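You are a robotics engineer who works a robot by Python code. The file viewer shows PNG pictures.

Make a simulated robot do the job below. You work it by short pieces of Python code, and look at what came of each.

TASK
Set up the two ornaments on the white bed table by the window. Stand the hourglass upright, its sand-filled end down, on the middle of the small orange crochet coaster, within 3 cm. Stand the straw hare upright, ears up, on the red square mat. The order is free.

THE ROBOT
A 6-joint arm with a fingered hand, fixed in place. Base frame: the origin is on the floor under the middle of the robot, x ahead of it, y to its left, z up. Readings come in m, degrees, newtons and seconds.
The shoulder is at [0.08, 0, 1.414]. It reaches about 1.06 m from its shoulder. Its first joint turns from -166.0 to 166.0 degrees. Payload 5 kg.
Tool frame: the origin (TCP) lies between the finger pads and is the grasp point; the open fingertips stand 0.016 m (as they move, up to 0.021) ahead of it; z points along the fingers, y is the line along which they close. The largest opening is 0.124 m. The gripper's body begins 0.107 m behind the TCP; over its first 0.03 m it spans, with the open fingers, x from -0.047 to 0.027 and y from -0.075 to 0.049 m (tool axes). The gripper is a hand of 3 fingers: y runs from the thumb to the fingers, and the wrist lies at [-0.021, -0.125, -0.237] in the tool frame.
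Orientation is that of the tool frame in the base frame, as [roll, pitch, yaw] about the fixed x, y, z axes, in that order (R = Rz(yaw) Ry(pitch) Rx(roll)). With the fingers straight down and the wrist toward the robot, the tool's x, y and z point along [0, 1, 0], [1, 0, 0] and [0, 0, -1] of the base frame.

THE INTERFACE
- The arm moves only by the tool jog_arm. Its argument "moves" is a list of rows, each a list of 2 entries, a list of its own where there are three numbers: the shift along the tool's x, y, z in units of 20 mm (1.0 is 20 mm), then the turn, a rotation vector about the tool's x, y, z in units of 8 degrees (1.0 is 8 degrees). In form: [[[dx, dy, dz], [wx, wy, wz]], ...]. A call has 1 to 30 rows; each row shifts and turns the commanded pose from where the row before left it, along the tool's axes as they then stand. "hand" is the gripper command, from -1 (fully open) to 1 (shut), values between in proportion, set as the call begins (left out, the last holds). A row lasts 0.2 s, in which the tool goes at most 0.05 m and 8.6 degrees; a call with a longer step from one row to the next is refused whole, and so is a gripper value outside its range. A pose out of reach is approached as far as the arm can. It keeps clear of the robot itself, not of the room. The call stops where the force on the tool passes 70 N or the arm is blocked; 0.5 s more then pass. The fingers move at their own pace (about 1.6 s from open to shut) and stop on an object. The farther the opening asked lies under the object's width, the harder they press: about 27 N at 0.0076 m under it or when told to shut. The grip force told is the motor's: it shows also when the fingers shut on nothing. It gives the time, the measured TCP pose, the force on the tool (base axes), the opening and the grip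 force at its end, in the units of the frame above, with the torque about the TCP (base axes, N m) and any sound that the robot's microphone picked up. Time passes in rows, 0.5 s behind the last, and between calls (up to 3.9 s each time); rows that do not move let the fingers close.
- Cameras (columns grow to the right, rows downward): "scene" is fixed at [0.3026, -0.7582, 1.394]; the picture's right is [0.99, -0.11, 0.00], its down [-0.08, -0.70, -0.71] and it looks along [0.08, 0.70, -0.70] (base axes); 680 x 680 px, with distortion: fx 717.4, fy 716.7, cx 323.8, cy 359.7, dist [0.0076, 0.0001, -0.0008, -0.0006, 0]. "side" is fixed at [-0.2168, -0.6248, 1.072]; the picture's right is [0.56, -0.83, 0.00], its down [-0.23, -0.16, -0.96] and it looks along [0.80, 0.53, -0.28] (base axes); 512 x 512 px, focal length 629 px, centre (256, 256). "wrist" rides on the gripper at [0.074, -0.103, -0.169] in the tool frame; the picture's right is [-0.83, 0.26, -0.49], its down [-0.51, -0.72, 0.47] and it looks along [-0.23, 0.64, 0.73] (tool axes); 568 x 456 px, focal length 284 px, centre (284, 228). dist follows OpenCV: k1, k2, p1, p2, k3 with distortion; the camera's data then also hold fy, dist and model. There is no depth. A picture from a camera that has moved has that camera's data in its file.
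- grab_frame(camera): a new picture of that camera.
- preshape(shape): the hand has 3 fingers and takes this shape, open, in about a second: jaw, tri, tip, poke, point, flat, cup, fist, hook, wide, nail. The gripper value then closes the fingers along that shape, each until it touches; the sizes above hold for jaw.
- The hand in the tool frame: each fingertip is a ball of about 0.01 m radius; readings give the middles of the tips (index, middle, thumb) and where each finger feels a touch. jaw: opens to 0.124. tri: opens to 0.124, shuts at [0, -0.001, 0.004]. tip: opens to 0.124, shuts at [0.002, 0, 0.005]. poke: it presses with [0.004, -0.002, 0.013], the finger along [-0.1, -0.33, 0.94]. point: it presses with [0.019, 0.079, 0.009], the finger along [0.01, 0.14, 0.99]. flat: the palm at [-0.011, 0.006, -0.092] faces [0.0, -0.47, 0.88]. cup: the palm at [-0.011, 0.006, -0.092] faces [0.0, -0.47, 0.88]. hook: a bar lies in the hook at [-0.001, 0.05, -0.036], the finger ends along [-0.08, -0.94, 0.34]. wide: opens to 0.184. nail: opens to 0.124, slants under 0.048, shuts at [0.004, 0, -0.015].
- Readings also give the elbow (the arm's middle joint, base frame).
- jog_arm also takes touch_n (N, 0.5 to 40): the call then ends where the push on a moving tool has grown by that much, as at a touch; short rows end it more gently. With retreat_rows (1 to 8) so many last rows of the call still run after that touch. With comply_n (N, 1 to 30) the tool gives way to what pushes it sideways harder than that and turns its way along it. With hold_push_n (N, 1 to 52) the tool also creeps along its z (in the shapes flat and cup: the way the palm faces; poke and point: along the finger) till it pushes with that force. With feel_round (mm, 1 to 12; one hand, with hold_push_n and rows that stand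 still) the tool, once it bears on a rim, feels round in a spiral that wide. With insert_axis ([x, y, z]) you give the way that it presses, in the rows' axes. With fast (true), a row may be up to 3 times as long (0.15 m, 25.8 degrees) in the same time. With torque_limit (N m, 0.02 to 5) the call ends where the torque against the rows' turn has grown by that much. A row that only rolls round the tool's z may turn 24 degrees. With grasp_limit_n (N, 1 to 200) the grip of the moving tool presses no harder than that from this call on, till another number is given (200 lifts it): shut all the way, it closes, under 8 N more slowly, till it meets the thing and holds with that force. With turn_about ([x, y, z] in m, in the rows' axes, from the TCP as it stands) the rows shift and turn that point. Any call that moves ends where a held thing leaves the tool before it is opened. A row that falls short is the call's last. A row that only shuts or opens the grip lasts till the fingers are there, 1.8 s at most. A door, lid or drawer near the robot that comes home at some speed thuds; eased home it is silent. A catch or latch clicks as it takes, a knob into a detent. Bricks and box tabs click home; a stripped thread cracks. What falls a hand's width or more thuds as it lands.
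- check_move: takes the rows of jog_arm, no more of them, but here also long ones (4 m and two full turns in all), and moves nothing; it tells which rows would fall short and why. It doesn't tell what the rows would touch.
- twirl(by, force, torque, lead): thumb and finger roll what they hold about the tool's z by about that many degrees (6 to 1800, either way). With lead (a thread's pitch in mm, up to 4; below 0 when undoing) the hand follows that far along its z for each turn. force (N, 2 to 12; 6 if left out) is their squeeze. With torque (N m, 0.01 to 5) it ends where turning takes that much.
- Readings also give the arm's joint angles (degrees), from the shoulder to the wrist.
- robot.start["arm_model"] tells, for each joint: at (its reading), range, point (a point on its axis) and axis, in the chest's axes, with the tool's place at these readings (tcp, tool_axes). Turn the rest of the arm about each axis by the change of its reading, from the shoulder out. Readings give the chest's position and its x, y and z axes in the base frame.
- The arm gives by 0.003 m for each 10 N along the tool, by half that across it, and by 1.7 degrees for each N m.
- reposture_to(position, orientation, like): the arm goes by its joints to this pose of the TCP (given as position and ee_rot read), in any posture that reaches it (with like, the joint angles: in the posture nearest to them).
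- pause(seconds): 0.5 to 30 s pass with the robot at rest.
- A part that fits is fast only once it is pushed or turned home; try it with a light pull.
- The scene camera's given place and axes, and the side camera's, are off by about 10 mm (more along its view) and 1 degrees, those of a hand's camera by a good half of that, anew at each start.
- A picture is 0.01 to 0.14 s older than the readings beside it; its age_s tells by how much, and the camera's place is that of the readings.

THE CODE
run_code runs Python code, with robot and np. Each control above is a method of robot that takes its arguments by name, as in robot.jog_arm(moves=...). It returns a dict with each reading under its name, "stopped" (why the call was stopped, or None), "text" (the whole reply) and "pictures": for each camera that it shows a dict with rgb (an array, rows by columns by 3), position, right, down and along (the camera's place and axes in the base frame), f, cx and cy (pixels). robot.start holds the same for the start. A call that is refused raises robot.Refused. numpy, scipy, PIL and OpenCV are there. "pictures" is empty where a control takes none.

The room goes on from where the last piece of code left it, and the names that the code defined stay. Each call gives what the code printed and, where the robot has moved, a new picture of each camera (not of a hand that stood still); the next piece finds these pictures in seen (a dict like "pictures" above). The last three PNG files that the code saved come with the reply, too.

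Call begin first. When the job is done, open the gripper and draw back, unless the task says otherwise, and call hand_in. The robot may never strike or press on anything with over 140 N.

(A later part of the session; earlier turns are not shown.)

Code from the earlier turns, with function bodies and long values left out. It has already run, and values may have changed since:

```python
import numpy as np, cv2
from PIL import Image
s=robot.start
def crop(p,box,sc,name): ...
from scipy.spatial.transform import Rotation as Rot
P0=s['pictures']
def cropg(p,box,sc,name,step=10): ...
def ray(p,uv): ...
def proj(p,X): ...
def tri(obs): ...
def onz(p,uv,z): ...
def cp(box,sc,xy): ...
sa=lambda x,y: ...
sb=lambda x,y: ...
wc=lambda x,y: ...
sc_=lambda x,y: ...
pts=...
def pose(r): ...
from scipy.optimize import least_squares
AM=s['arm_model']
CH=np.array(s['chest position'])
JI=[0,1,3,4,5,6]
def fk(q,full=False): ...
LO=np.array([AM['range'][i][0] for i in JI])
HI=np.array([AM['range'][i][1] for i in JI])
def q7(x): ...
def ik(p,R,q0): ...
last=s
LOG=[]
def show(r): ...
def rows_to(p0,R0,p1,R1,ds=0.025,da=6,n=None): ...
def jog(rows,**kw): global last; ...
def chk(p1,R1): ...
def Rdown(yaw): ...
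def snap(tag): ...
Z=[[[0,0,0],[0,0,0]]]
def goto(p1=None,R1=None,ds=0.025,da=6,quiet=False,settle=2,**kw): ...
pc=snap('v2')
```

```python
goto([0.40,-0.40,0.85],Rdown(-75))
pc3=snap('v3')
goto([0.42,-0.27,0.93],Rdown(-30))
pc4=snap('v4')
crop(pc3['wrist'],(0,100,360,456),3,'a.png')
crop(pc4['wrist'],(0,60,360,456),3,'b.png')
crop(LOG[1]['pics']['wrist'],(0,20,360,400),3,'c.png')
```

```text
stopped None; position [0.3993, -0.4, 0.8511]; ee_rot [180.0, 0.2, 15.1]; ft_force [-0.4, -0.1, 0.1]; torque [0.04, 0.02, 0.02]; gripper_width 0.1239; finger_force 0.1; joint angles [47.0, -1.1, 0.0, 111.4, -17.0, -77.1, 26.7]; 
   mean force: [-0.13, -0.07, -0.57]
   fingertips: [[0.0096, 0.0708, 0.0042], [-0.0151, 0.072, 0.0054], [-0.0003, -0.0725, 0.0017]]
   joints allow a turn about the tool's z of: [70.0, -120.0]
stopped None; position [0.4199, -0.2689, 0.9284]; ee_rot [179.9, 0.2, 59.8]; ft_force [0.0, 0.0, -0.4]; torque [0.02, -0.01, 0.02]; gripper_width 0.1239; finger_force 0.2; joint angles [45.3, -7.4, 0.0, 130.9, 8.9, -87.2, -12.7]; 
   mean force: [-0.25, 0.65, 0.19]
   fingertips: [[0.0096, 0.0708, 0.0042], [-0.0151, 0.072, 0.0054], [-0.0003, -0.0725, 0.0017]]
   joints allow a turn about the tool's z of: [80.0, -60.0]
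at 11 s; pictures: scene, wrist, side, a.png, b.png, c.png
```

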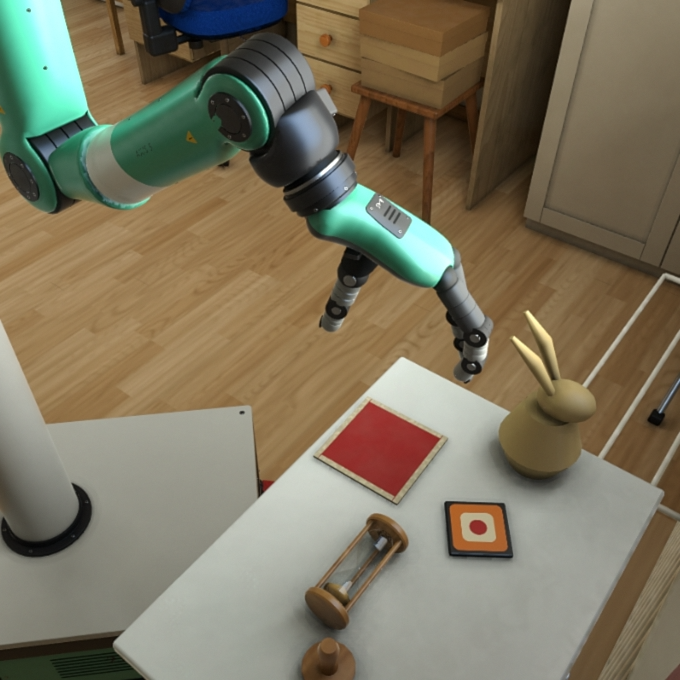

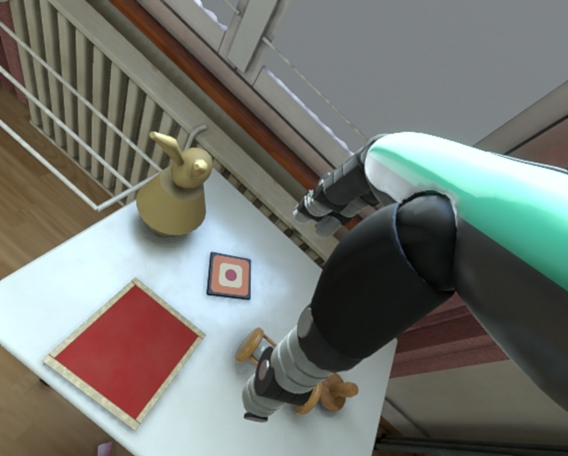

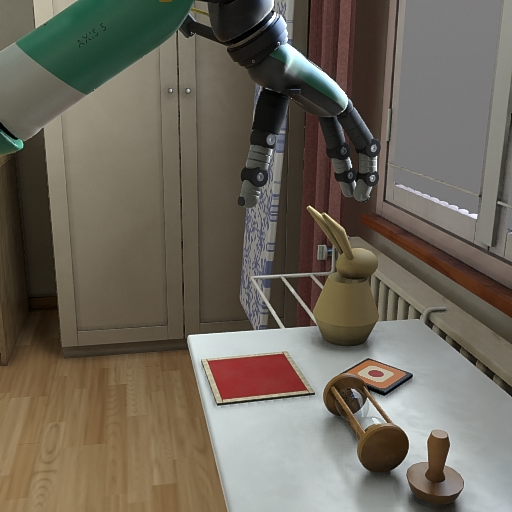

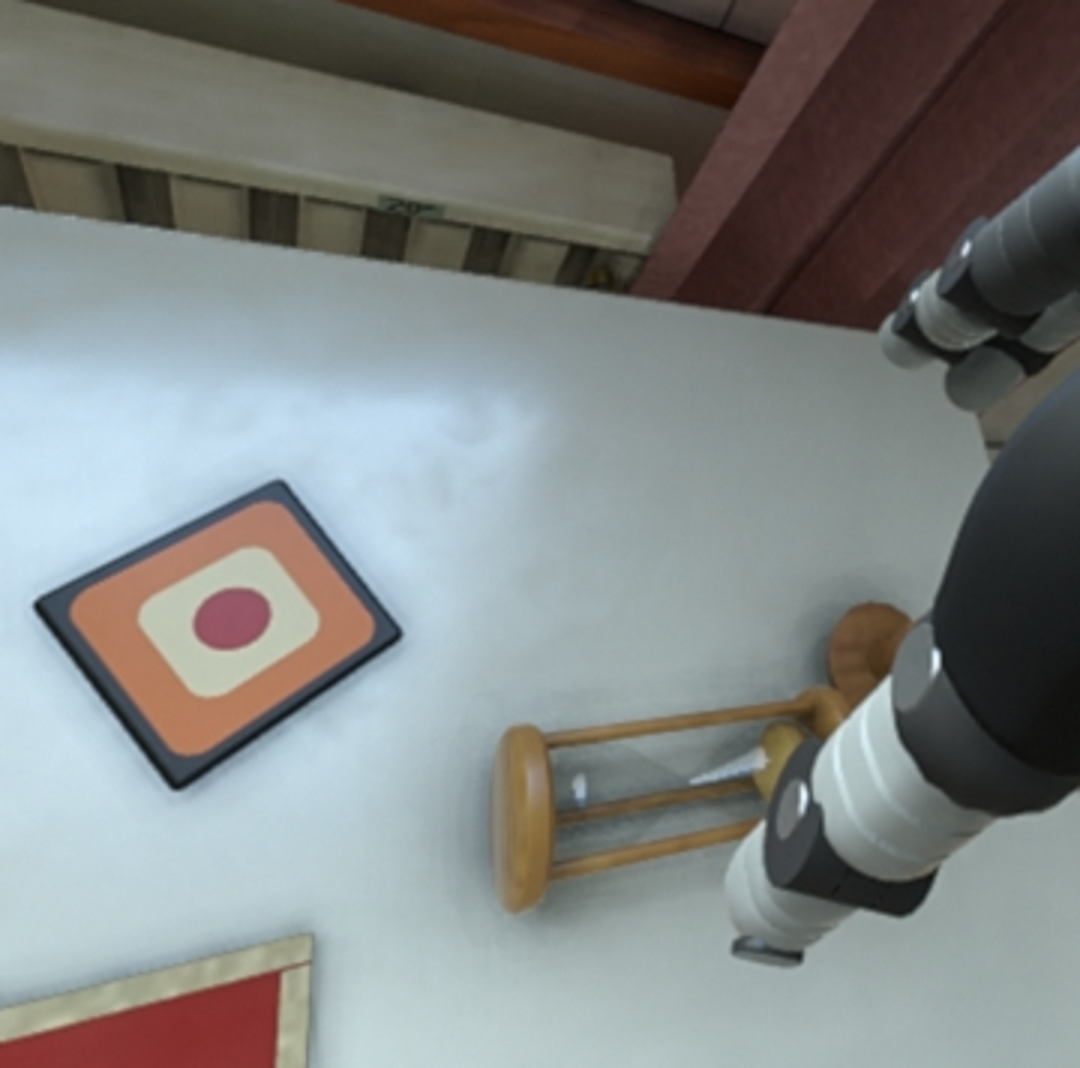

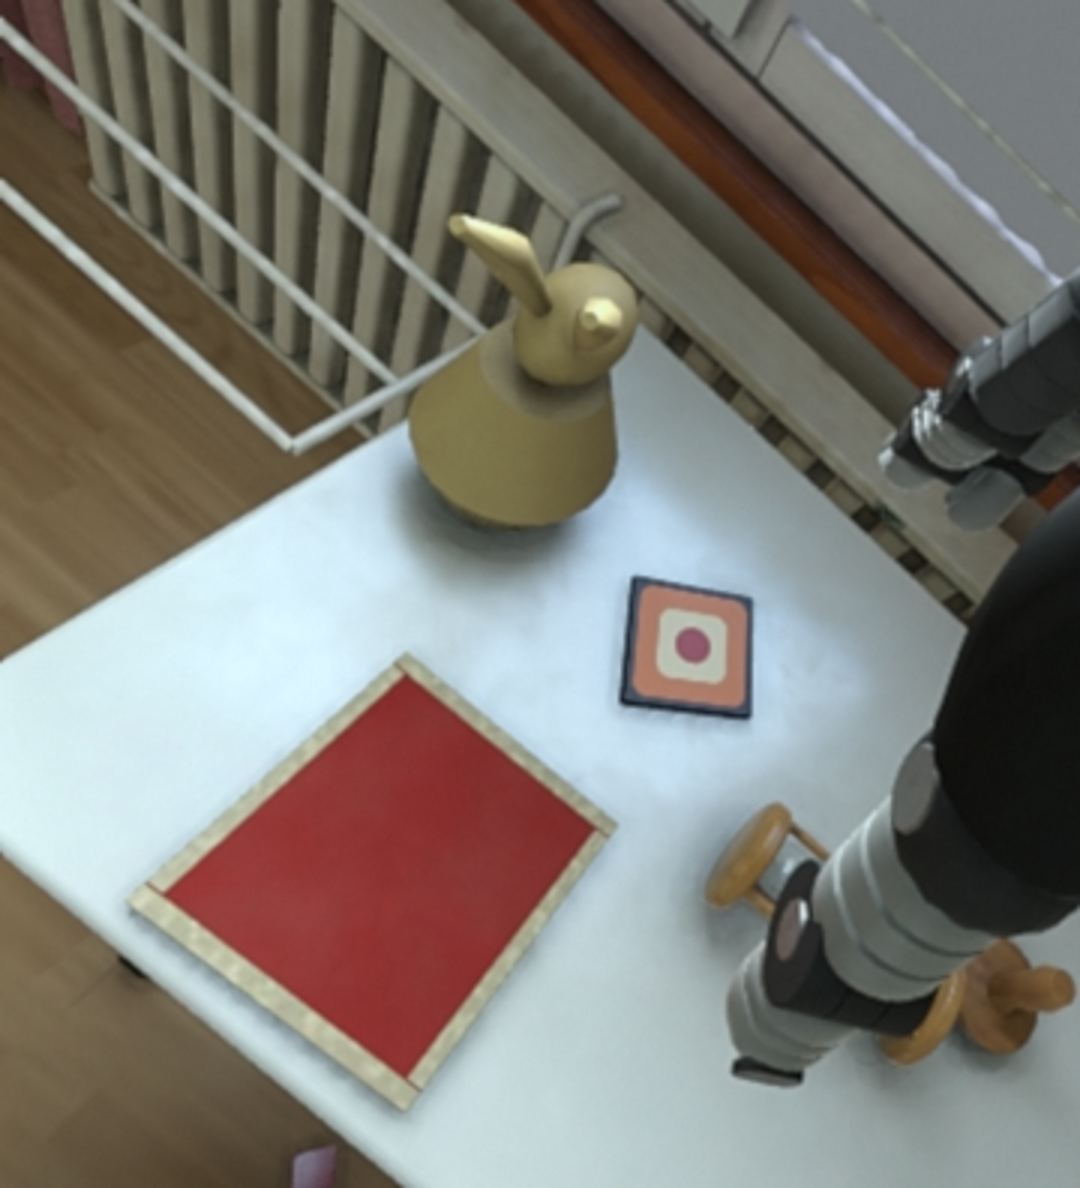

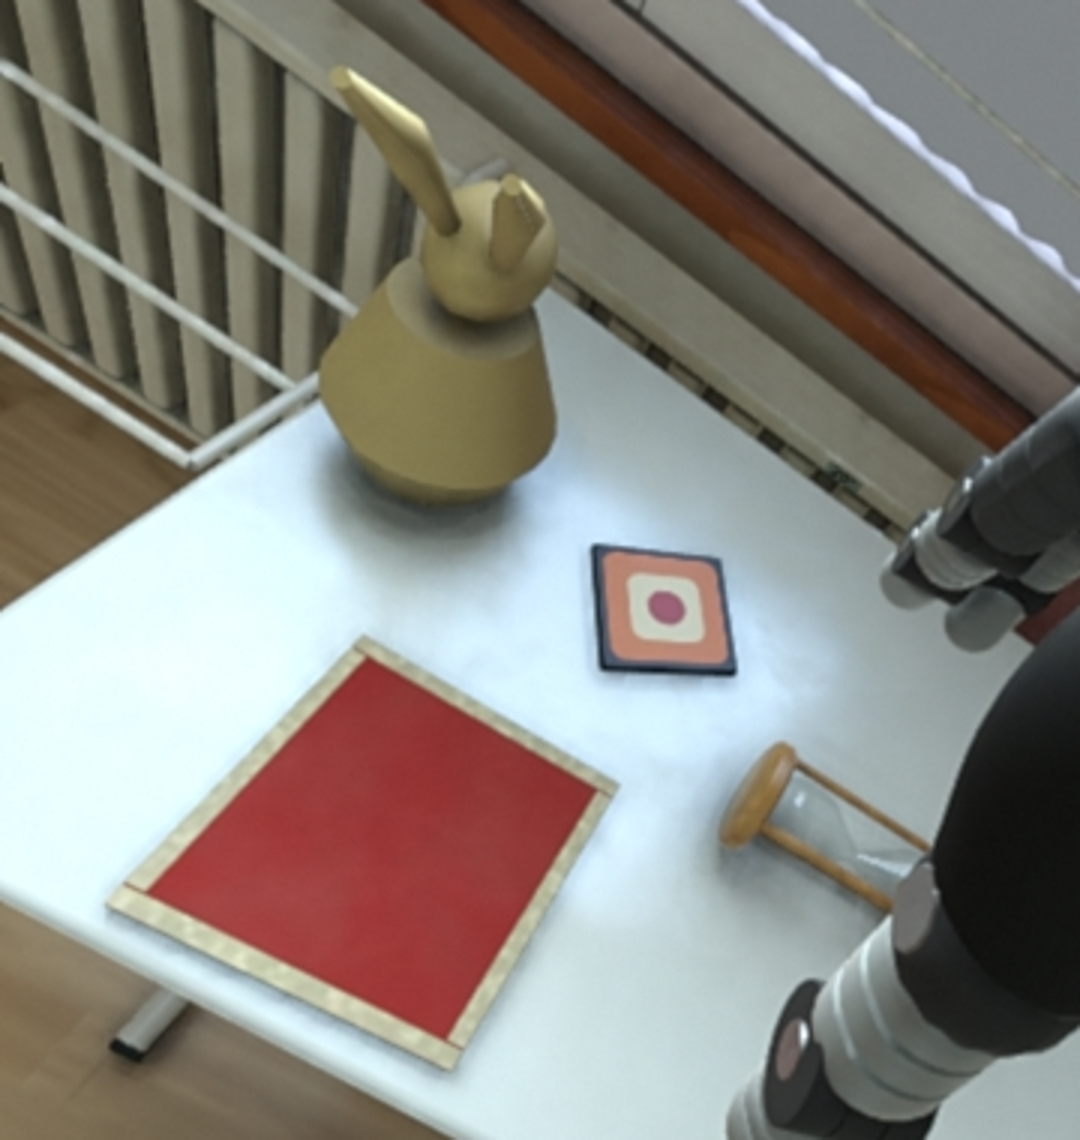

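```python
V={l['tag']:l for l in LOG}
OBS=[] # (cam, tag, name, uv)
for k,v in pts.items():
    if k=='tcorner': continue
    for c,uv in v.items():
        if uv: OBS.append((c,'start',k,uv))
def add(tag,box,sc,d,cam='wrist'):
    for k,xy in d.items(): OBS.append((cam,tag,k,cp(box,sc,xy)))
add('v1',(0,20),3,dict(mat_fl=(108,905),mat_fr=(364,635),mat_nr=(619,786),mat_nl=(453,1067),coaster=(666,607),co_fl=(592,544),co_r=(720,558),ear1=(340,77),ear2=(511,185)))
add('v4',(0,60),3,dict(mat_fl=(128,903),mat_fr=(406,653),mat_nr=(616,826),mat_nl=(405,1109),coaster=(692,645),co_fl=(633,576),co_r=(753,597),ear1=(457,225),ear2=(591,318)))
add('v3',(0,100),3,dict(coaster=(232,619),co_fl=(35,605),co_r=(281,479),mat_nr=(313,934)))
add('v2',(0,100),3,dict(coaster=(351,204),co_fl=(255,122),co_r=(449,157),mat_nr=(231,411)))
TIP=[('scene','start',2,(381.3,129.7)),('scene','start',1,(492.8,129.7)),('side','start',2,(120.6,130.3)),('side','start',0,(177.8,125.3)),('side','start',1,(190,126.5)),
 ('wrist','start',0,(302.5,214)),('wrist','start',1,(325.5,225.5))]
names=sorted({o[2] for o in OBS})
def corr(p,d):
    B=np.c_[p['right'],p['down'],p['along']]
    B2=B@Rot.from_rotvec(d[3:]).as_matrix()
    q=dict(p);q['position']=np.array(p['position'])+B@d[:3];q['right'],q['down'],q['along']=B2.T
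    return q
CI={'scene':0,'side':1,'wrist':2}
def res(x):
    D=x[:18].reshape(3,6);X=x[18:].reshape(-1,3);out=[]
    for c,t,k,uv in OBS:
        out+=list((proj(corr(V[t]['pics'][c],D[CI[c]]),X[names.index(k)])[0]-uv)/0.6)
    for c,t,i,uv in TIP:
        p,R=pose(V[t]['r']);T=p+R@np.array(V[t]['r']['fingertips'][i])
        out+=list((proj(corr(V[t]['pics'][c],D[CI[c]]),T)[0]-uv)/1.5)
    sg=np.array([[.01,.01,.015,.017,.017,.017]]*2+[[.006,.006,.008,.01,.01,.01]])
    return np.r_[out,(D/sg).ravel()]
x0=np.r_[np.zeros(18),np.concatenate([tri([(V[t]['pics'][c],uv) for c,t,k,uv in OBS if k==n])[0] for n in names])]
sol=least_squares(res,x0,x_scale=0.01)
D=sol.x[:18].reshape(3,6);print(D);XP=dict(zip(names,sol.x[18:].reshape(-1,3)))
for k in XP: print(k,XP[k])
print(np.sqrt(np.mean(sol.fun**2)),np.round(sol.fun,1))
def C(pics,c): return corr(pics[c],D[CI[c]])
```

```text
[[-0.0084  0.0062 -0.0315  0.0087 -0.0041  0.0099]
 [-0.0007  0.0084 -0.0042 -0.0012  0.005  -0.0097]
 [-0.0035  0.0034  0.0052  0.0011  0.0052 -0.005 ]]
co_fl [ 0.5625 -0.3048  0.6683]
co_r [ 0.5509 -0.3763  0.6689]
coaster [ 0.5216 -0.3346  0.6693]
ear1 [ 0.59   -0.1837  0.8718]
ear2 [ 0.5611 -0.2245  0.8716]
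mat_fl [ 0.425  -0.1071  0.6662]
mat_fr [ 0.5199 -0.1939  0.6653]
mat_nl [ 0.3383 -0.2008  0.6658]
mat_nr [ 0.432  -0.2879  0.665 ]
0.7174290220682458 [ 0.6 -0.3 -1.2  0.3  0.5  0.6  0.6  0.1  1.   1.5 -0.8  0.1  0.2  0.3 -0.3  0.3  1.2 -0.7 -0.3  0.3  0.4 -0.6 -0.   0.1 -0.1 -0.1 -1.   0.4 -0.
 -1.1  0.3  0.7  0.4  0.5 -0.6  0.3 -0.1  0.1  0.8  0.1 -0.3 -0.3 -0.2 -0.3 -0.6  0.7 -1.2  0.4 -0.2 -0.3 -0.   1.8 -0.7 -0.2 -0.4 -0.2 -0.5 -0.3
  0.1 -0.4  1.  -0.8  0.4 -1.1 -0.4 -0.9  0.1 -1.4  0.9 -0.9 -0.6 -0.8 -0.6 -0.7 -0.9 -0.1 -0.1 -0.4 -1.2  1.   0.4  0.7 -0.2  0.1  0.3  0.8 -0.1
  1.5  1.4 -0.2  1.  -0.3  0.6 -0.   1.6  0.   0.  -1.1  0.7 -0.6 -0.7 -0.4 -0.4 -0.2 -0.7  0.  -1.6 -1.3 -2.4  0.4 -0.8  0.6 -2.1  0.5 -0.2  0.6
 -0.1  0.8 -0.3 -0.1  0.3 -0.6 -0.6  0.6  0.6  0.1  0.5 -0.5]
at 11 s; pictures: none, as the robot has not moved
```

```python
ZT=0.663
cs=C(P0,'scene');cd=C(P0,'side');w2=C(V['v2']['pics'],'wrist');w3=C(V['v3']['pics'],'wrist');w1=C(V['v1']['pics'],'wrist');w4=C(V['v4']['pics'],'wrist')
fs=lambda *a:cp((280,480),5,a);fd=lambda *a:cp((300,340),5,a);fw=lambda *a:cp((0,100),3,a)
print('L top',tri([(cs,fs(457,205)),(cd,fd(163,238)),(w2,fw(405,460))]))
print('R top',tri([(cs,fs(600,310)),(cd,fd(322,232)),(w2,fw(473,382))]))
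print('L sand',tri([(cs,fs(180,548)),(w2,fw(668,615))]))
print('R sand',tri([(cs,fs(325,668)),(w2,fw(712,533)),(w3,fw(812,703))]))
print('waist',tri([(w2,fw(562,510)),(w3,fw(688,782))]))
print('sand face',tri([(cs,fs(225,652)),(cd,fd(422,548))]))
print('mushroom top',tri([(cs,fs(242,828)),(cd,fd(698,470)),(w2,fw(868,545))]))
def hg_model(c,a,L,Rd,t,rp,roll,up=np.array([0,0,1.])):
    a=a/np.linalg.norm(a);u=up-a*(up@a);u/=np.linalg.norm(u);v=np.cross(a,u)
    th=np.linspace(0,2*np.pi,60);circ=np.outer(np.cos(th),u)+np.outer(np.sin(th),v)
    cur=[c+a*h+Rd*circ for h in(-L/2,-L/2+t,L/2-t,L/2)]
    for k in range(3):
        an=roll+k*2*np.pi/3;o=rp*(np.cos(an)*u+np.sin(an)*v)
        cur.append(np.array([c+o+a*h for h in(-L/2+t,L/2-t)]))
    return cur
def over(p,curves,box,sc,col=(0,255,255)):
    im=Image.fromarray(p['rgb']).crop(box)
    im=np.array(im.resize((int(im.width*sc),int(im.height*sc)),Image.BICUBIC)).copy()
    for cu in curves:
        uv=(proj(p,cu)-np.array(box[:2]))*sc
        cv2.polylines(im,[np.round(uv).astype(np.int32)],False,col,1,cv2.LINE_AA)
    return im
def sheet(ims,name):
    H=max(i.shape[0] for i in ims)
    Image.fromarray(np.hstack([np.pad(i,((0,H-i.shape[0]),(0,4),(0,0))) for i in ims])).save(name)
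```

```text
L top (array([ 0.3908, -0.3327,  0.7042]), [0.0007, 0.0011, 0.0015])
R top (array([ 0.4197, -0.3604,  0.7006]), [0.0014, 0.002, 0.0021])
L sand (array([ 0.3195, -0.4075,  0.6996]), [0.0002, 0.0002])
R sand (array([ 0.3468, -0.4358,  0.6958]), [0.0003, 0.0008, 0.0006])
waist (array([ 0.3687, -0.3837,  0.6892]), [0.0009, 0.0009])
sand face (array([ 0.3266, -0.427 ,  0.6906]), [0.0004, 0.0004])
mushroom top (array([ 0.3232, -0.4816,  0.729 ]), [0.0011, 0.0015, 0.0019])
at 11 s; pictures: none, as the robot has not moved
```

```python
HC=np.array([0.369,-0.384,0.690]);HA=np.array([0.0721,0.0751,0]);HA/=np.linalg.norm(HA)
cur=hg_model(HC,HA,0.122,0.027,0.009,0.0225,np.radians(65))
sheet([over(cs,cur,(295,500,420,640),5),over(cd,cur,(315,365,420,480),5)],'a.png')
sheet([over(w2,cur,(110,210,260,330),4),over(w3,cur,(150,310,300,420),4)],'b.png')
# hare
hs=lambda *a:cp((420,290),3.5,a);hd=lambda *a:cp((180,190),4,a);h1=lambda *a:cp((0,20),3,a);h4=lambda *a:cp((0,60),3,a)
print('belly',tri([(cs,hs(421,530)),(cd,hd(663,497)),(w1,h1(438,398)),(w4,h4(513,440))]))
print('neck',tri([(cd,hd(673,350)),(w1,h1(462,310)),(w4,h4(548,370))]))
print('head',tri([(cs,hs(513,387)),(cd,hd(708,292)),(w1,h1(489,251)),(w4,h4(576,324))]))
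```

```text
belly (array([ 0.6246, -0.2373,  0.6992]), [0.0021, 0.0017, 0.0019, 0.002])
neck (array([ 0.6226, -0.2386,  0.7617]), [0.0009, 0.0014, 0.0007])
head (array([ 0.6352, -0.2471,  0.7832]), [0.0008, 0.0009, 0.0005, 0.0002])
at 11 s; pictures: a.png, b.png
```

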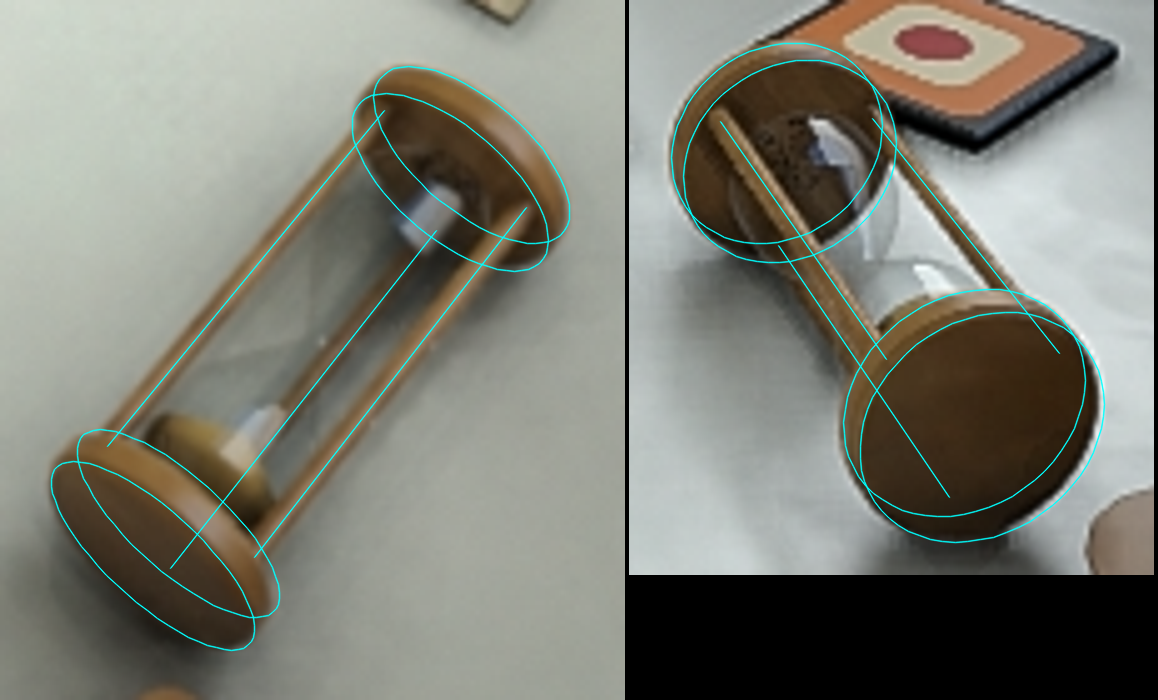

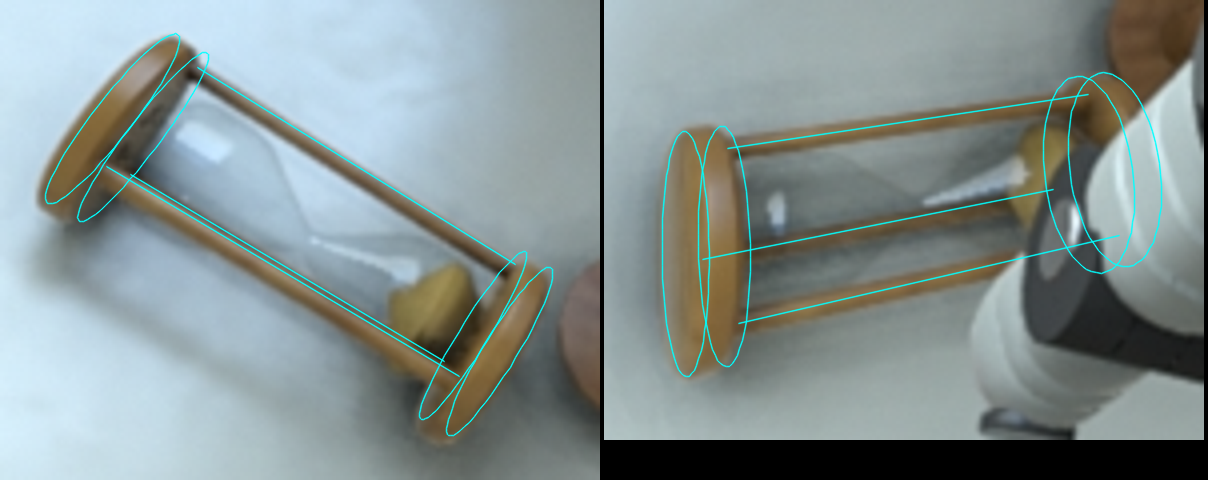

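```python
HC=np.array([0.3685,-0.3835,0.690]);UP=np.array([0,0,1.])
CO=XP['coaster'].copy();MAT=np.mean([XP[k] for k in XP if k.startswith('mat')],0)
def hd_(h): return np.array([np.cos(np.radians(h)),np.sin(np.radians(h)),0])
def Rpick(th,a=HA):
    t=np.radians(th);z=-np.cos(t)*a-np.sin(t)*UP;x=np.sin(t)*a-np.cos(t)*UP;return np.c_[x,np.cross(z,x),z]
def Rside(th,h):
    t=np.radians(th);n=hd_(h);z=-np.cos(t)*UP+np.sin(t)*n;x=np.sin(t)*UP+np.cos(t)*n;return np.c_[x,np.cross(z,x),z]
q0=last['joint angles']
for th in (50,60,70):
    q,e=ik(HC,Rpick(th),q0);J=fk(q,True)[2];print('pick',th,q.round(0),round(e,4),J[3],J[5],J[6])
    for h in (-30,-10,10,30,50):
        q2,e=ik(CO+[0,0,0.07],Rside(th,h),q);J=fk(q2,True)[2];print('   place',h,q2.round(0),round(e,4),J[3],J[5],J[6])
HARE=np.array([0.623,-0.238,0.663])
for th in (45,60):
  for h in (-45,-30,-10,10):
    for nm,pp in (('hare',HARE+[0,0,.06]),('mat',MAT+[0,0,.06])):
        q2,e=ik(pp,Rside(th,h),[30,-20,0,100,0,-30,-50]);J=fk(q2,True)[2];print(nm,th,h,q2.round(0),round(e,4),J[3],J[5],J[6])
```

```text
pick 50 [ 34.  -5.   0.  84. -50. -52.  19.] 0.0 [ 0.0806 -0.0003  0.9961] [ 0.3729 -0.1988  0.8857] [ 0.3783 -0.2539  0.8428]
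   place -30 [ 21.  -4.   0.  81. -61. -52. 145.] 0.0 [ 0.0881 -0.0028  0.9962] [ 0.4147 -0.1286  0.8755] [ 0.4306 -0.1865  0.8395]
   place -10 [ 33.  -9.   0.  86. -44. -27. 115.] 0.0 [0.0583 0.0143 0.9969] [ 0.3507 -0.1776  0.8756] [ 0.3855 -0.2266  0.8395]
   place 10 [ 47.  -7.   0.  85.  31. -21.  27.] 0.0 [0.0695 0.0111 0.9964] [ 0.3072 -0.2456  0.8756] [ 0.3568 -0.2797  0.8395]
   place 30 [ 57.  -0.   0.  77.  58. -43. -12.] 0.0 [ 0.0998 -0.0311  0.9979] [ 0.2897 -0.3243  0.8755] [ 0.3479 -0.3393  0.8395]
   place 50 [ 61.  11.   0.  63.  63. -62. -29.] 0.0 [ 0.1356 -0.1026  1.0131] [ 0.3002 -0.4043  0.8755] [ 0.36   -0.3984  0.8395]
pick 60 [ 40.  -7.   0.  89. -36. -48.  10.] 0.0 [0.0728 0.006  0.9962] [ 0.3479 -0.2248  0.9064] [ 0.3589 -0.2741  0.8579]
   place -30 [ 21.  -5.   0.  76. -75. -47. 165.] 0.0 [ 0.0827 -0.0007  0.9962] [ 0.3968 -0.1182  0.8395] [ 0.4176 -0.179   0.8115]
   place -10 [ 35.  -9.   0.  80. -71. -16. 147.] 0.0 [0.0553 0.0172 0.9972] [ 0.3303 -0.174   0.8395] [ 0.3706 -0.224   0.8115]
   place 10 [ 50.  -7.   0.  78.  72. -18.  -8.] 0.0 [0.0725 0.0086 0.9963] [ 0.2868 -0.2492  0.8395] [ 0.3419 -0.2823  0.8115]
   place 30 [ 60.   2.   0.  69.  76. -46. -24.] 0.0 [ 0.1055 -0.0453  0.9995] [ 0.2718 -0.3347  0.8395] [ 0.3349 -0.3469  0.8115]
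   place 50 [ 64.  15.   0.  51.  74. -66. -36.] 0.0 [ 0.1447 -0.132   1.0232] [ 0.2869 -0.4201  0.8394] [ 0.3503 -0.41    0.8115]
pick 70 [ 46.  -7.   0.  91. -20. -47.  -1.] 0.0 [0.0709 0.0093 0.9963] [ 0.3208 -0.253   0.9205] [ 0.3379 -0.296   0.8679]
   place -30 [ 21.  -6.   0.  75. -80. -44. 172.] 0.1166 [0.0786 0.0008 0.9961] [ 0.3869 -0.1195  0.8303] [ 0.4105 -0.1803  0.8045]
   place -10 [36. -8.  0. 72. 52. 16. 30.] 0.0 [0.0624 0.0128 0.9967] [ 0.3163 -0.1716  0.8004] [ 0.3608 -0.2222  0.7812]
   place 10 [ 52.  -5.   0.  69. 109. -24. -40.] 0.0 [ 0.0816 -0.0025  0.9962] [ 0.2729 -0.2517  0.8003] [ 0.3321 -0.284   0.7812]
   place 30 [ 62.   5.   0.  58.  91. -51. -35.] 0.0 [ 0.1153 -0.0679  1.0034] [ 0.2596 -0.3417  0.8003] [ 0.3262 -0.3519  0.7812]
   place 50 [ 65.  23.   0.  31.  84. -70. -45.] 0.0 [ 0.1622 -0.1797  1.0464] [ 0.2778 -0.4309  0.8003] [ 0.3439 -0.4177  0.7812]
hare 45 -45 [  2.  18.   0.  53. -57. -79. 164.] 0.0 [ 0.2463 -0.0063  1.0311] [ 0.5819 -0.0203  0.8758] [ 0.58   -0.0781  0.8362]
mat 45 -45 [  8. -23.   0.  97. 125.  55. -22.] 0.384 [-0.0457  0.0174  1.0156] [ 0.2941 -0.0283  0.8761] [ 0.3173 -0.0789  0.8337]
hare 45 -30 [  5.   9.   0.  66. -59. -67. 152.] 0.0 [ 0.1831 -0.0084  1.0094] [ 0.527  -0.0383  0.8758] [ 0.5401 -0.0946  0.8362]
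mat 45 -30 [  7. -23.   0.  97. 122.  55. -29.] 0.1749 [-0.0478  0.0157  1.0162] [ 0.2925 -0.0248  0.8761] [ 0.3167 -0.0766  0.8356]
hare 45 -10 [ 12.   1.   0.  76. -54. -45. 132.] 0.0 [ 0.1233 -0.009   0.9986] [ 0.4645 -0.0832  0.8758] [ 0.4961 -0.1316  0.8362]
mat 45 -10 [ 13. -26.   0.  99. -57. -43. 136.] 0.0 [-0.0624  0.0326  1.0222] [ 0.2703 -0.0427  0.8784] [ 0.3019 -0.0911  0.8388]
hare 45 10 [ 23.  -2.   0.  79. -27. -25.  92.] 0.0 [ 0.0998 -0.0083  0.9967] [ 0.4211 -0.1468  0.8758] [ 0.4673 -0.1815  0.8362]
mat 45 10 [ 36. -28.   0. 100.  -3. -17.  62.] 0.0 [-0.0479  0.0925  1.0268] [ 0.2269 -0.1063  0.8784] [ 0.2731 -0.1409  0.8388]
hare 60 -45 [  1.  15.   0.  54. -65. -74. 172.] 0.1371 [ 0.2233 -0.0031  1.0219] [ 0.552  -0.0114  0.8518] [ 0.5578 -0.0725  0.818 ]
mat 60 -45 [  3. -23.   0.  91. 111.  55.  -2.] 0.3622 [-0.0431  0.0075  1.0146] [ 0.2827 -0.011   0.8398] [ 0.3093 -0.0663  0.806 ]
hare 60 -30 [  4.   8.   0.  60. -72. -61. 172.] 0.0374 [ 0.1728 -0.0052  1.0068] [ 0.4984 -0.0254  0.8318] [ 0.5191 -0.0853  0.802 ]
mat 60 -30 [  2. -23.   0.  89. 106.  55.  -4.] 0.137 [-0.0453  0.0049  1.0152] [ 0.2759 -0.0062  0.8316] [ 0.3047 -0.0625  0.8013]
hare 60 -10 [ 12.  -1.   0.  69. -80. -35. 166.] 0.0 [ 0.1129 -0.0069  0.9976] [ 0.4317 -0.0774  0.8232] [ 0.472  -0.1274  0.7952]
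mat 60 -10 [ 13. -27.   0.  90.  94.  34.  -7.] 0.0 [-0.0668  0.0352  1.0241] [ 0.2374 -0.0369  0.8258] [ 0.2778 -0.0868  0.7978]
hare 60 10 [ 26.  -3.   0.  71. -67.  -5. 139.] 0.0 [ 0.0952 -0.0073  0.9965] [ 0.3883 -0.1526  0.8232] [ 0.4433 -0.1857  0.7952]
mat 60 10 [ 44. -27.   0.  90. 100. -12. -35.] 0.0 [-0.0289  0.1066  1.0246] [ 0.194  -0.1121  0.8258] [ 0.2491 -0.1451  0.7978]
at 11 s; pictures: none, as the robot has not moved
```

```python
RP=Rpick(60)
G=HC+HA*0.004+[0,0,0.001]
print(chk(G+[0,0,0.12],RP))
goto(G+[0,0,0.18],RP,hand=-0.55)
goto(G+[0,0,0.07],RP,ds=0.015)
pc=snap('pre')
```

```text
every row is in reach
fingertips at the last pose, as now bent (base frame): [[0.428, -0.427, 0.803], [0.413, -0.444, 0.814], [0.319, -0.333, 0.809]]
stopped None; position [0.3725, -0.3798, 0.8716]; ee_rot [-180.0, 30.0, 46.4]; ft_force [-0.6, -0.2, 0.4]; torque [0.02, -0.01, -0.01]; gripper_width 0.0965; finger_force 0.1; joint angles [39.2, -6.7, 0.0, 117.3, -27.7, -73.1, -6.7]; 
   mean force: [0.11, -0.85, -0.14]
   fingertips: [[0.0078, 0.0579, 0.005], [-0.0153, 0.0576, 0.0056], [-0.0001, -0.0574, 0.004]]
   joints allow a turn about the tool's z of: [100.0, -90.0]
stopped None; position [0.3698, -0.3821, 0.7586]; ee_rot [-179.9, 30.0, 46.3]; ft_force [0.8, 0.4, 0.1]; torque [-0.05, 0.0, -0.01]; gripper_width 0.0965; finger_force 0.1; joint angles [39.6, -8.0, 0.0, 100.8, -31.6, -57.6, 2.6]; 
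   mean force: [0.01, -0.13, -0.48]
   fingertips: [[0.0078, 0.0579, 0.005], [-0.0153, 0.0576, 0.0056], [-0.0001, -0.0574, 0.004]]
   joints allow a turn about the tool's z of: [140.0, -150.0]
at 15 s; pictures: scene, wrist, side
```

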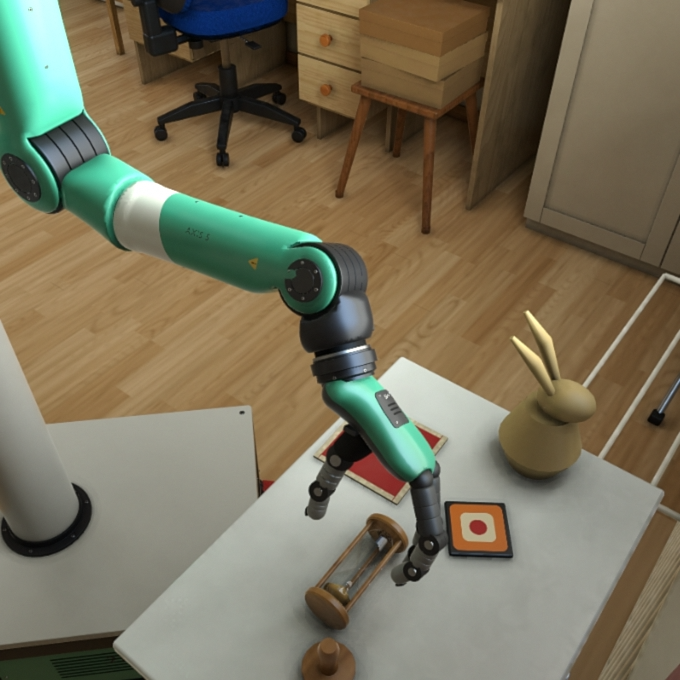

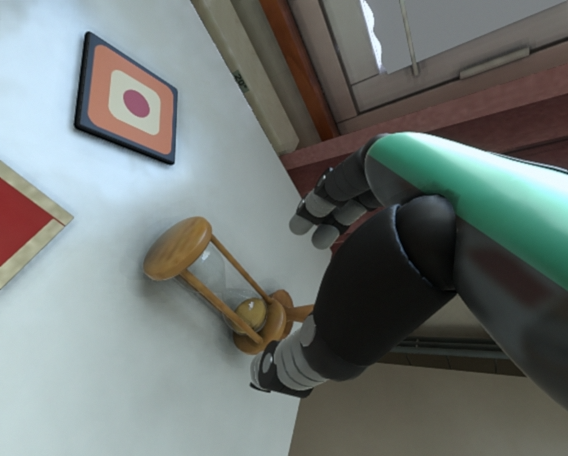

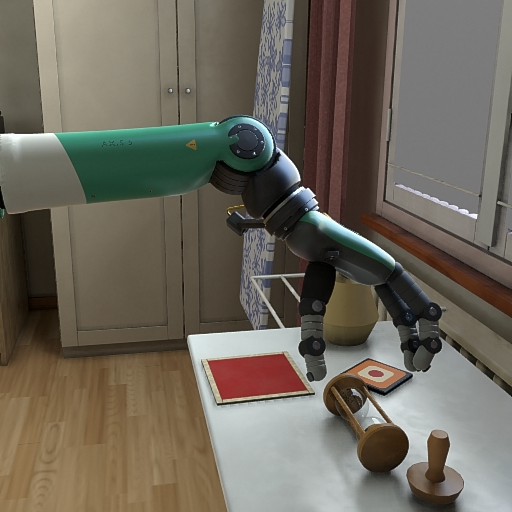

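```python
goto(G,RP,ds=0.008,touch_n=5)
pc=snap('at')
def tipcirc(r,cam):
    p,R=pose(r);T=p+np.array(r['fingertips'])@R.T;th=np.linspace(0,2*np.pi,24)
    return [t+0.01*(np.outer(np.cos(th),cam['right'])+np.outer(np.sin(th),cam['down'])) for t in T]
cur=hg_model(HC,HA,0.122,0.027,0.009,0.0225,np.radians(65))
a_,b_,c_=C(pc,'scene'),C(pc,'side'),C(pc,'wrist')
sheet([over(a_,cur+tipcirc(last,a_),(280,480,440,650),3.5),over(b_,cur+tipcirc(last,b_),(290,340,450,490),4)],'a.png')
sheet([over(c_,cur+tipcirc(last,c_),(120,150,400,420),3)],'b.png')
```

```text
stopped None; position [0.3724, -0.3824, 0.6912]; ee_rot [180.0, 30.1, 46.2]; ft_force [1.0, 0.7, -0.8]; torque [0.0, -0.01, 0.01]; gripper_width 0.0965; finger_force 0.0; joint angles [39.3, -6.5, 0.0, 88.8, -36.1, -49.0, 10.1]; 
   mean force: [0.44, -0.11, -0.42]
   fingertips: [[0.0078, 0.0579, 0.005], [-0.0153, 0.0576, 0.0056], [-0.0001, -0.0574, 0.004]]
   joints allow a turn about the tool's z of: [110.0, -160.0]
at 18 s; pictures: scene, wrist, side, a.png, b.png
```

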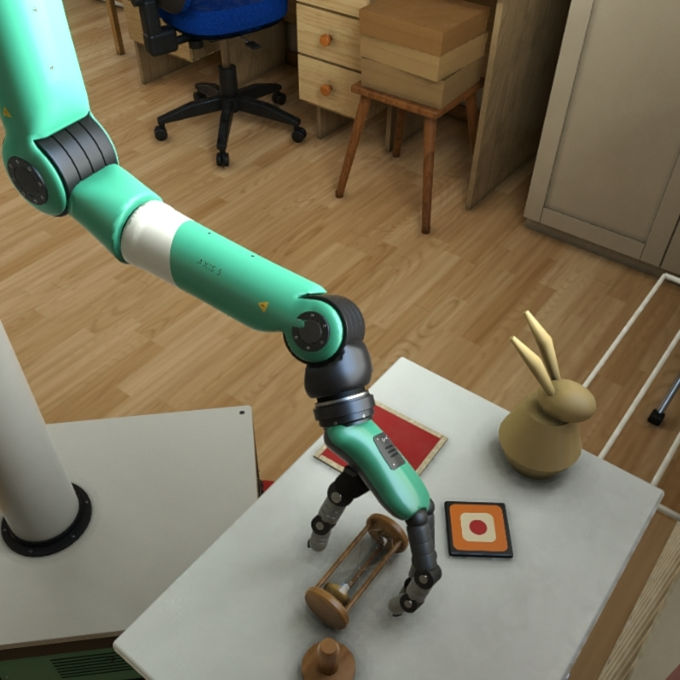

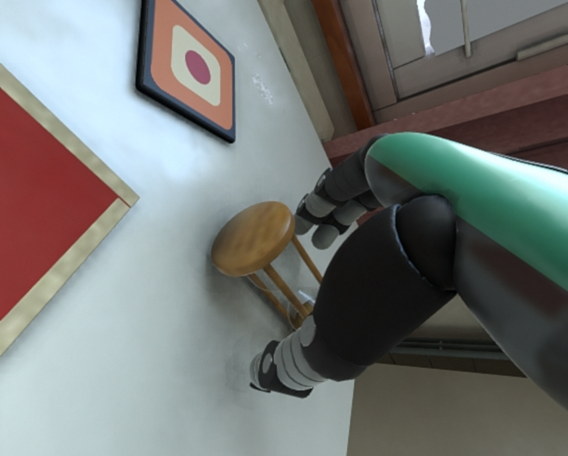

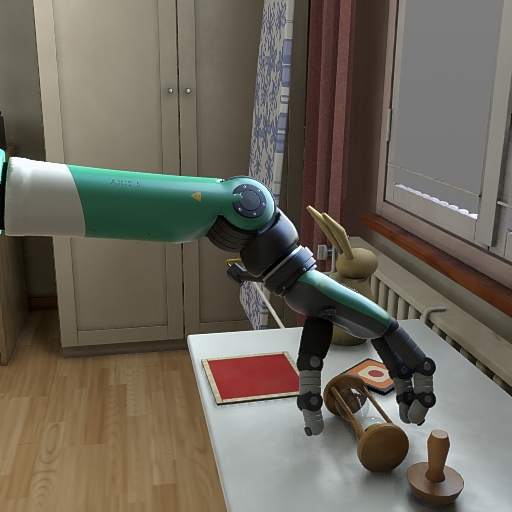

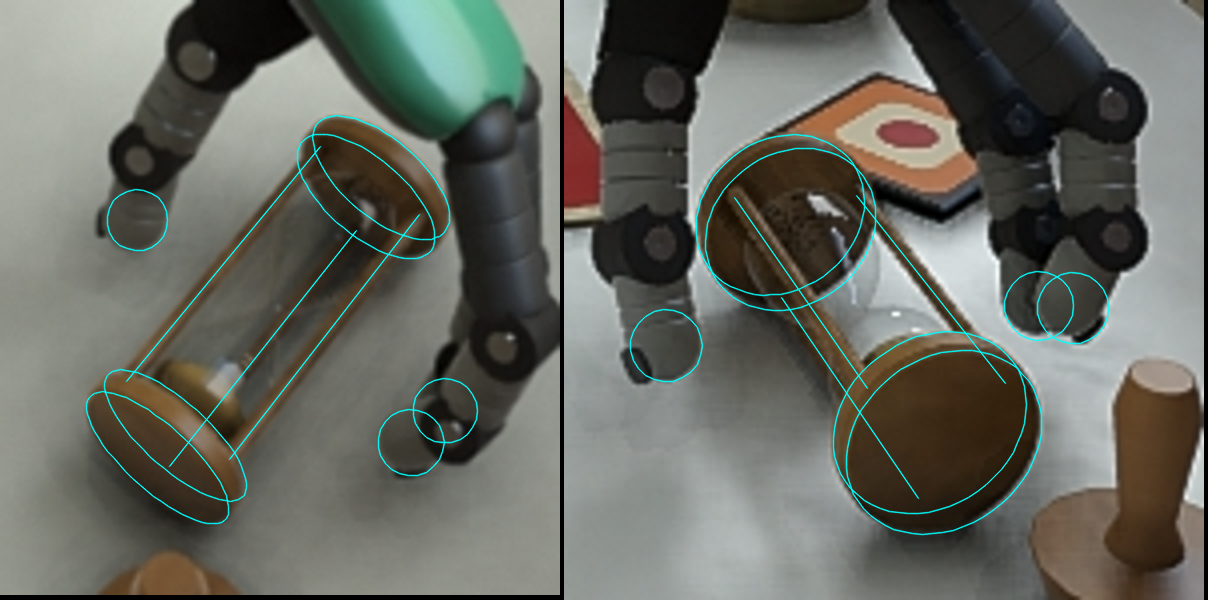

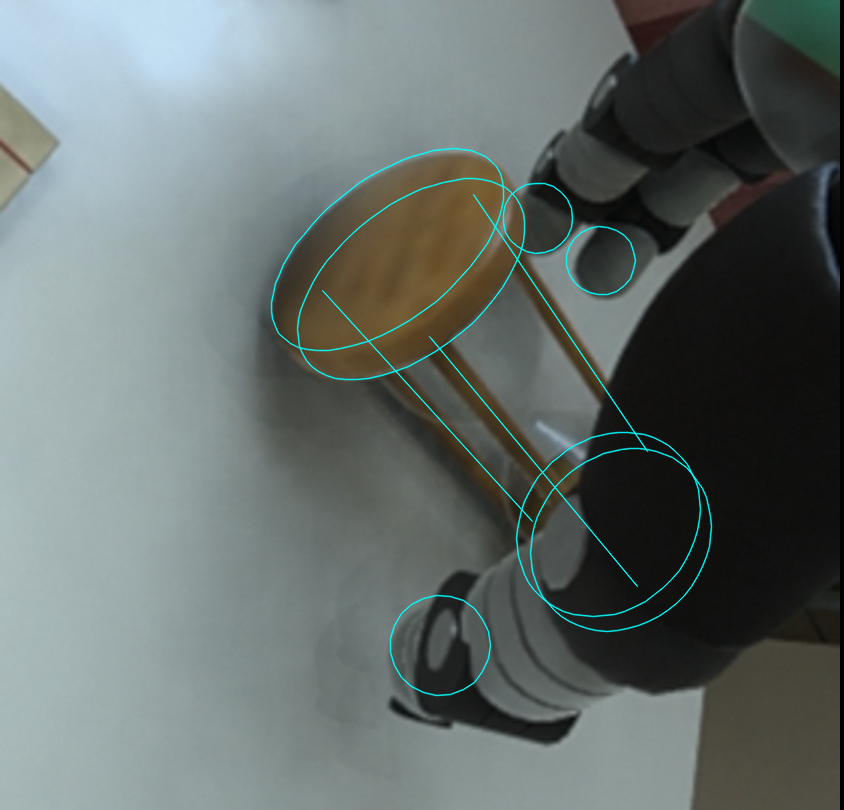

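```python
goto(G,RP,ds=0.008,quiet=True)
show(jog(Z*6,hand=-0.1,grasp_limit_n=12))
show(jog(Z*10,hand=1,grasp_limit_n=12))
pc=snap('grip')
def look(pc,cur,b1,b2,b3,s1=3.5,s2=4,s3=3):
    a_,b_,c_=C(pc,'scene'),C(pc,'side'),C(pc,'wrist')
    sheet([over(a_,cur,b1,s1),over(b_,cur,b2,s2)],'a.png')
    sheet([over(c_,cur,b3,s3)],'b.png')
look(pc,cur,(280,480,440,650),(290,340,450,490),(120,150,400,420))
```

```text
stopped None; position [0.3724, -0.3815, 0.6916]; ee_rot [180.0, 29.9, 46.3]; ft_force [-0.1, 0.0, -0.3]; torque [-0.02, 0.0, -0.02]; gripper_width 0.0687; finger_force 0.1; joint angles [39.2, -6.8, 0.0, 89.0, -36.2, -49.1, 10.3]; 
   mean force: [0.35, -0.13, 0.05]
   fingertips: [[0.0077, 0.0426, 0.0047], [-0.0146, 0.0444, 0.005], [-0.0004, -0.0446, 0.0041]]
   joints allow a turn about the tool's z of: [120.0, -160.0]
stopped None; position [0.3724, -0.3815, 0.6914]; ee_rot [180.0, 29.9, 46.3]; ft_force [-0.4, 0.0, 0.0]; torque [-0.01, -0.03, 0.03]; gripper_width 0.0254; finger_force 11.8; joint angles [39.2, -6.8, 0.0, 89.0, -36.2, -49.0, 10.3]; 
   mean force: [-0.07, -0.01, -0.03]
   fingertips: [[0.0086, 0.0156, 0.0038], [-0.015, 0.0211, 0.0041], [0.0007, -0.0251, 0.003]]
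   touch: [[0.0074, 0.021, -0.0187], [-0.0187, 0.0192, -0.0036], [-0.0017, -0.0223, -0.0104]]
   joints allow a turn about the tool's z of: [120.0, -160.0]
at 24 s; pictures: scene, wrist, side, a.png, b.png
```

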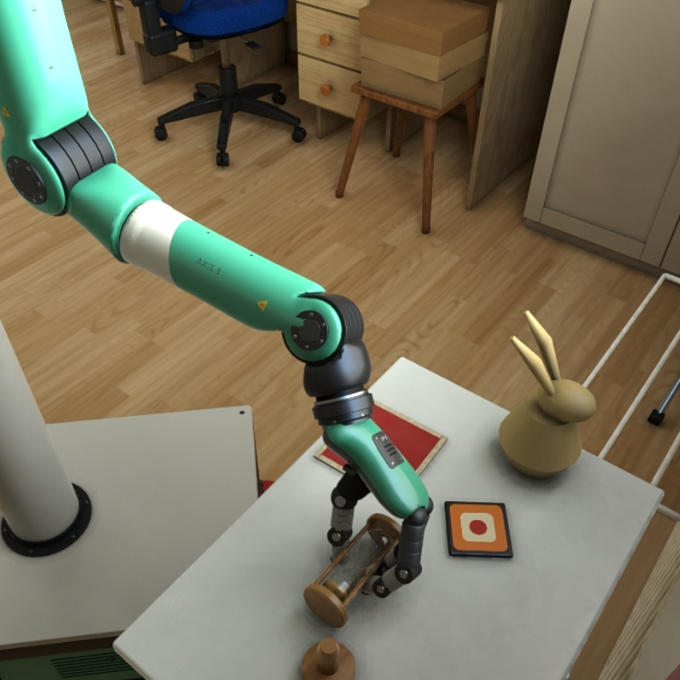

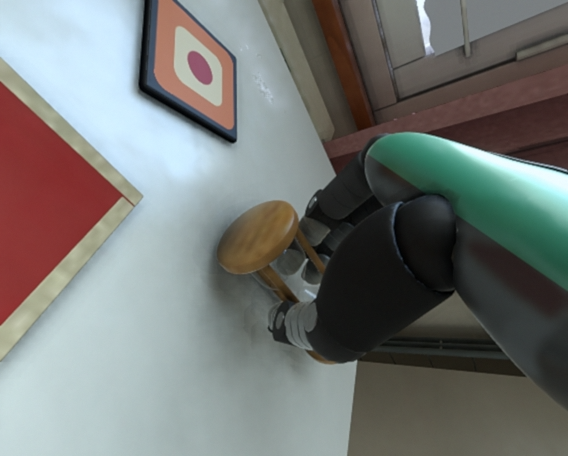

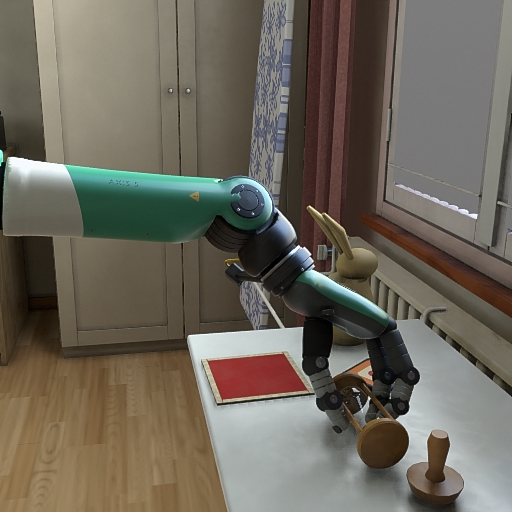

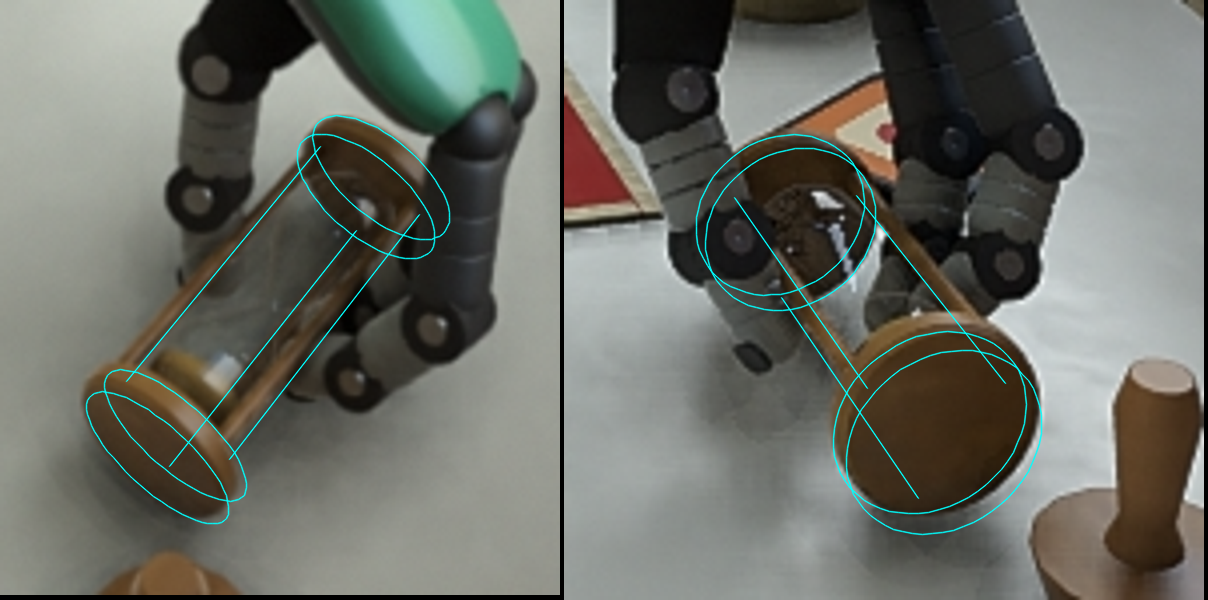

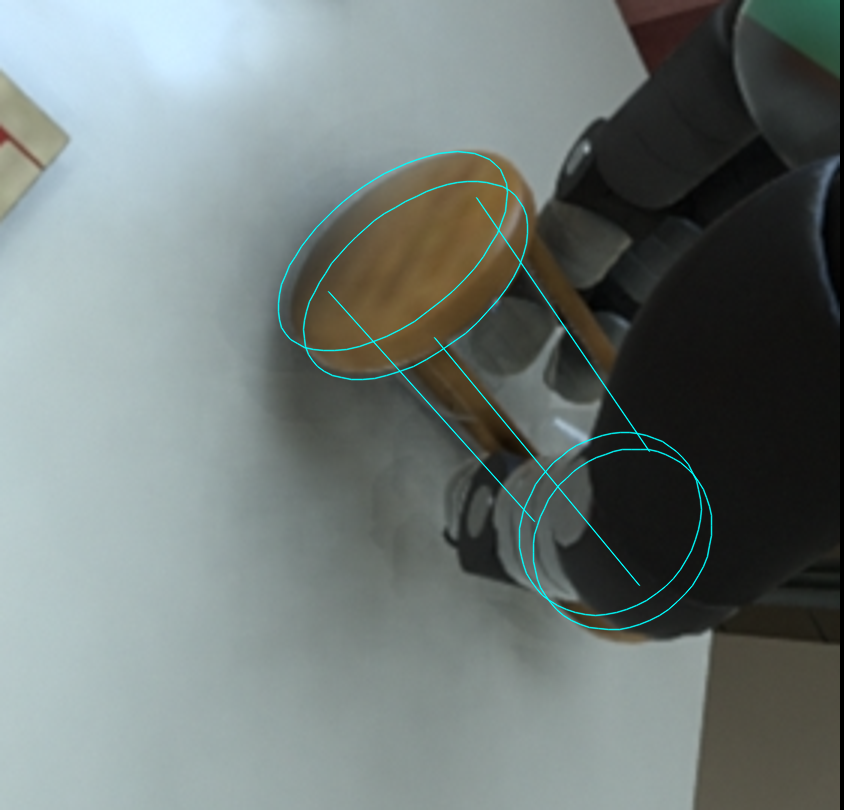

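```python
goto(G+[0,0,0.02],RP,ds=0.005)
goto(G+[0,0,0.10],RP,ds=0.01,settle=4)
pc=snap('lift')
p,R=pose(last)
cur=hg_model(HC+(p-pose(LOG[-2]['r'])[0])+[0,0,0.003],HA,0.122,0.027,0.009,0.0225,np.radians(65))
look(pc,cur,(280,420,440,590),(290,270,450,420),(120,150,400,420))
```

```text
stopped None; position [0.3709, -0.3776, 0.7104]; ee_rot [179.9, 30.0, 45.8]; ft_force [0.1, -0.5, -0.8]; torque [0.01, 0.01, 0.01]; gripper_width 0.0222; finger_force 11.9; joint angles [39.0, -7.5, 0.0, 92.7, -35.2, -51.8, 8.8]; 
   mean force: [-0.09, -0.02, -0.52]
   fingertips: [[0.0082, 0.0119, 0.0035], [-0.016, 0.0194, 0.0042], [0.0007, -0.0202, 0.0016]]
   touch: [[0.008, 0.0212, -0.0263], [-0.0195, 0.0122, 0.0056], [-0.0001, -0.022, -0.0232]]
   joints allow a turn about the tool's z of: [140.0, -180.0]
stopped None; position [0.3717, -0.3833, 0.7921]; ee_rot [-180.0, 30.0, 46.4]; ft_force [-0.7, -0.3, 0.0]; torque [-0.01, 0.03, 0.04]; gripper_width 0.0222; finger_force 12.2; joint angles [39.7, -8.1, 0.0, 105.9, -30.0, -61.8, -0.5]; 
   mean force: [0.0, -0.18, -0.8]
   fingertips: [[0.0082, 0.0119, 0.0035], [-0.0149, 0.0183, 0.0036], [-0.0008, -0.0199, 0.0012]]
   touch: [[0.0078, 0.0211, -0.026], [-0.0204, 0.0117, 0.0039], [0.0003, -0.0219, -0.0223]]
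   joints allow a turn about the tool's z of: [110.0, -120.0]
at 28 s; pictures: scene, wrist, side, a.png, b.png
```

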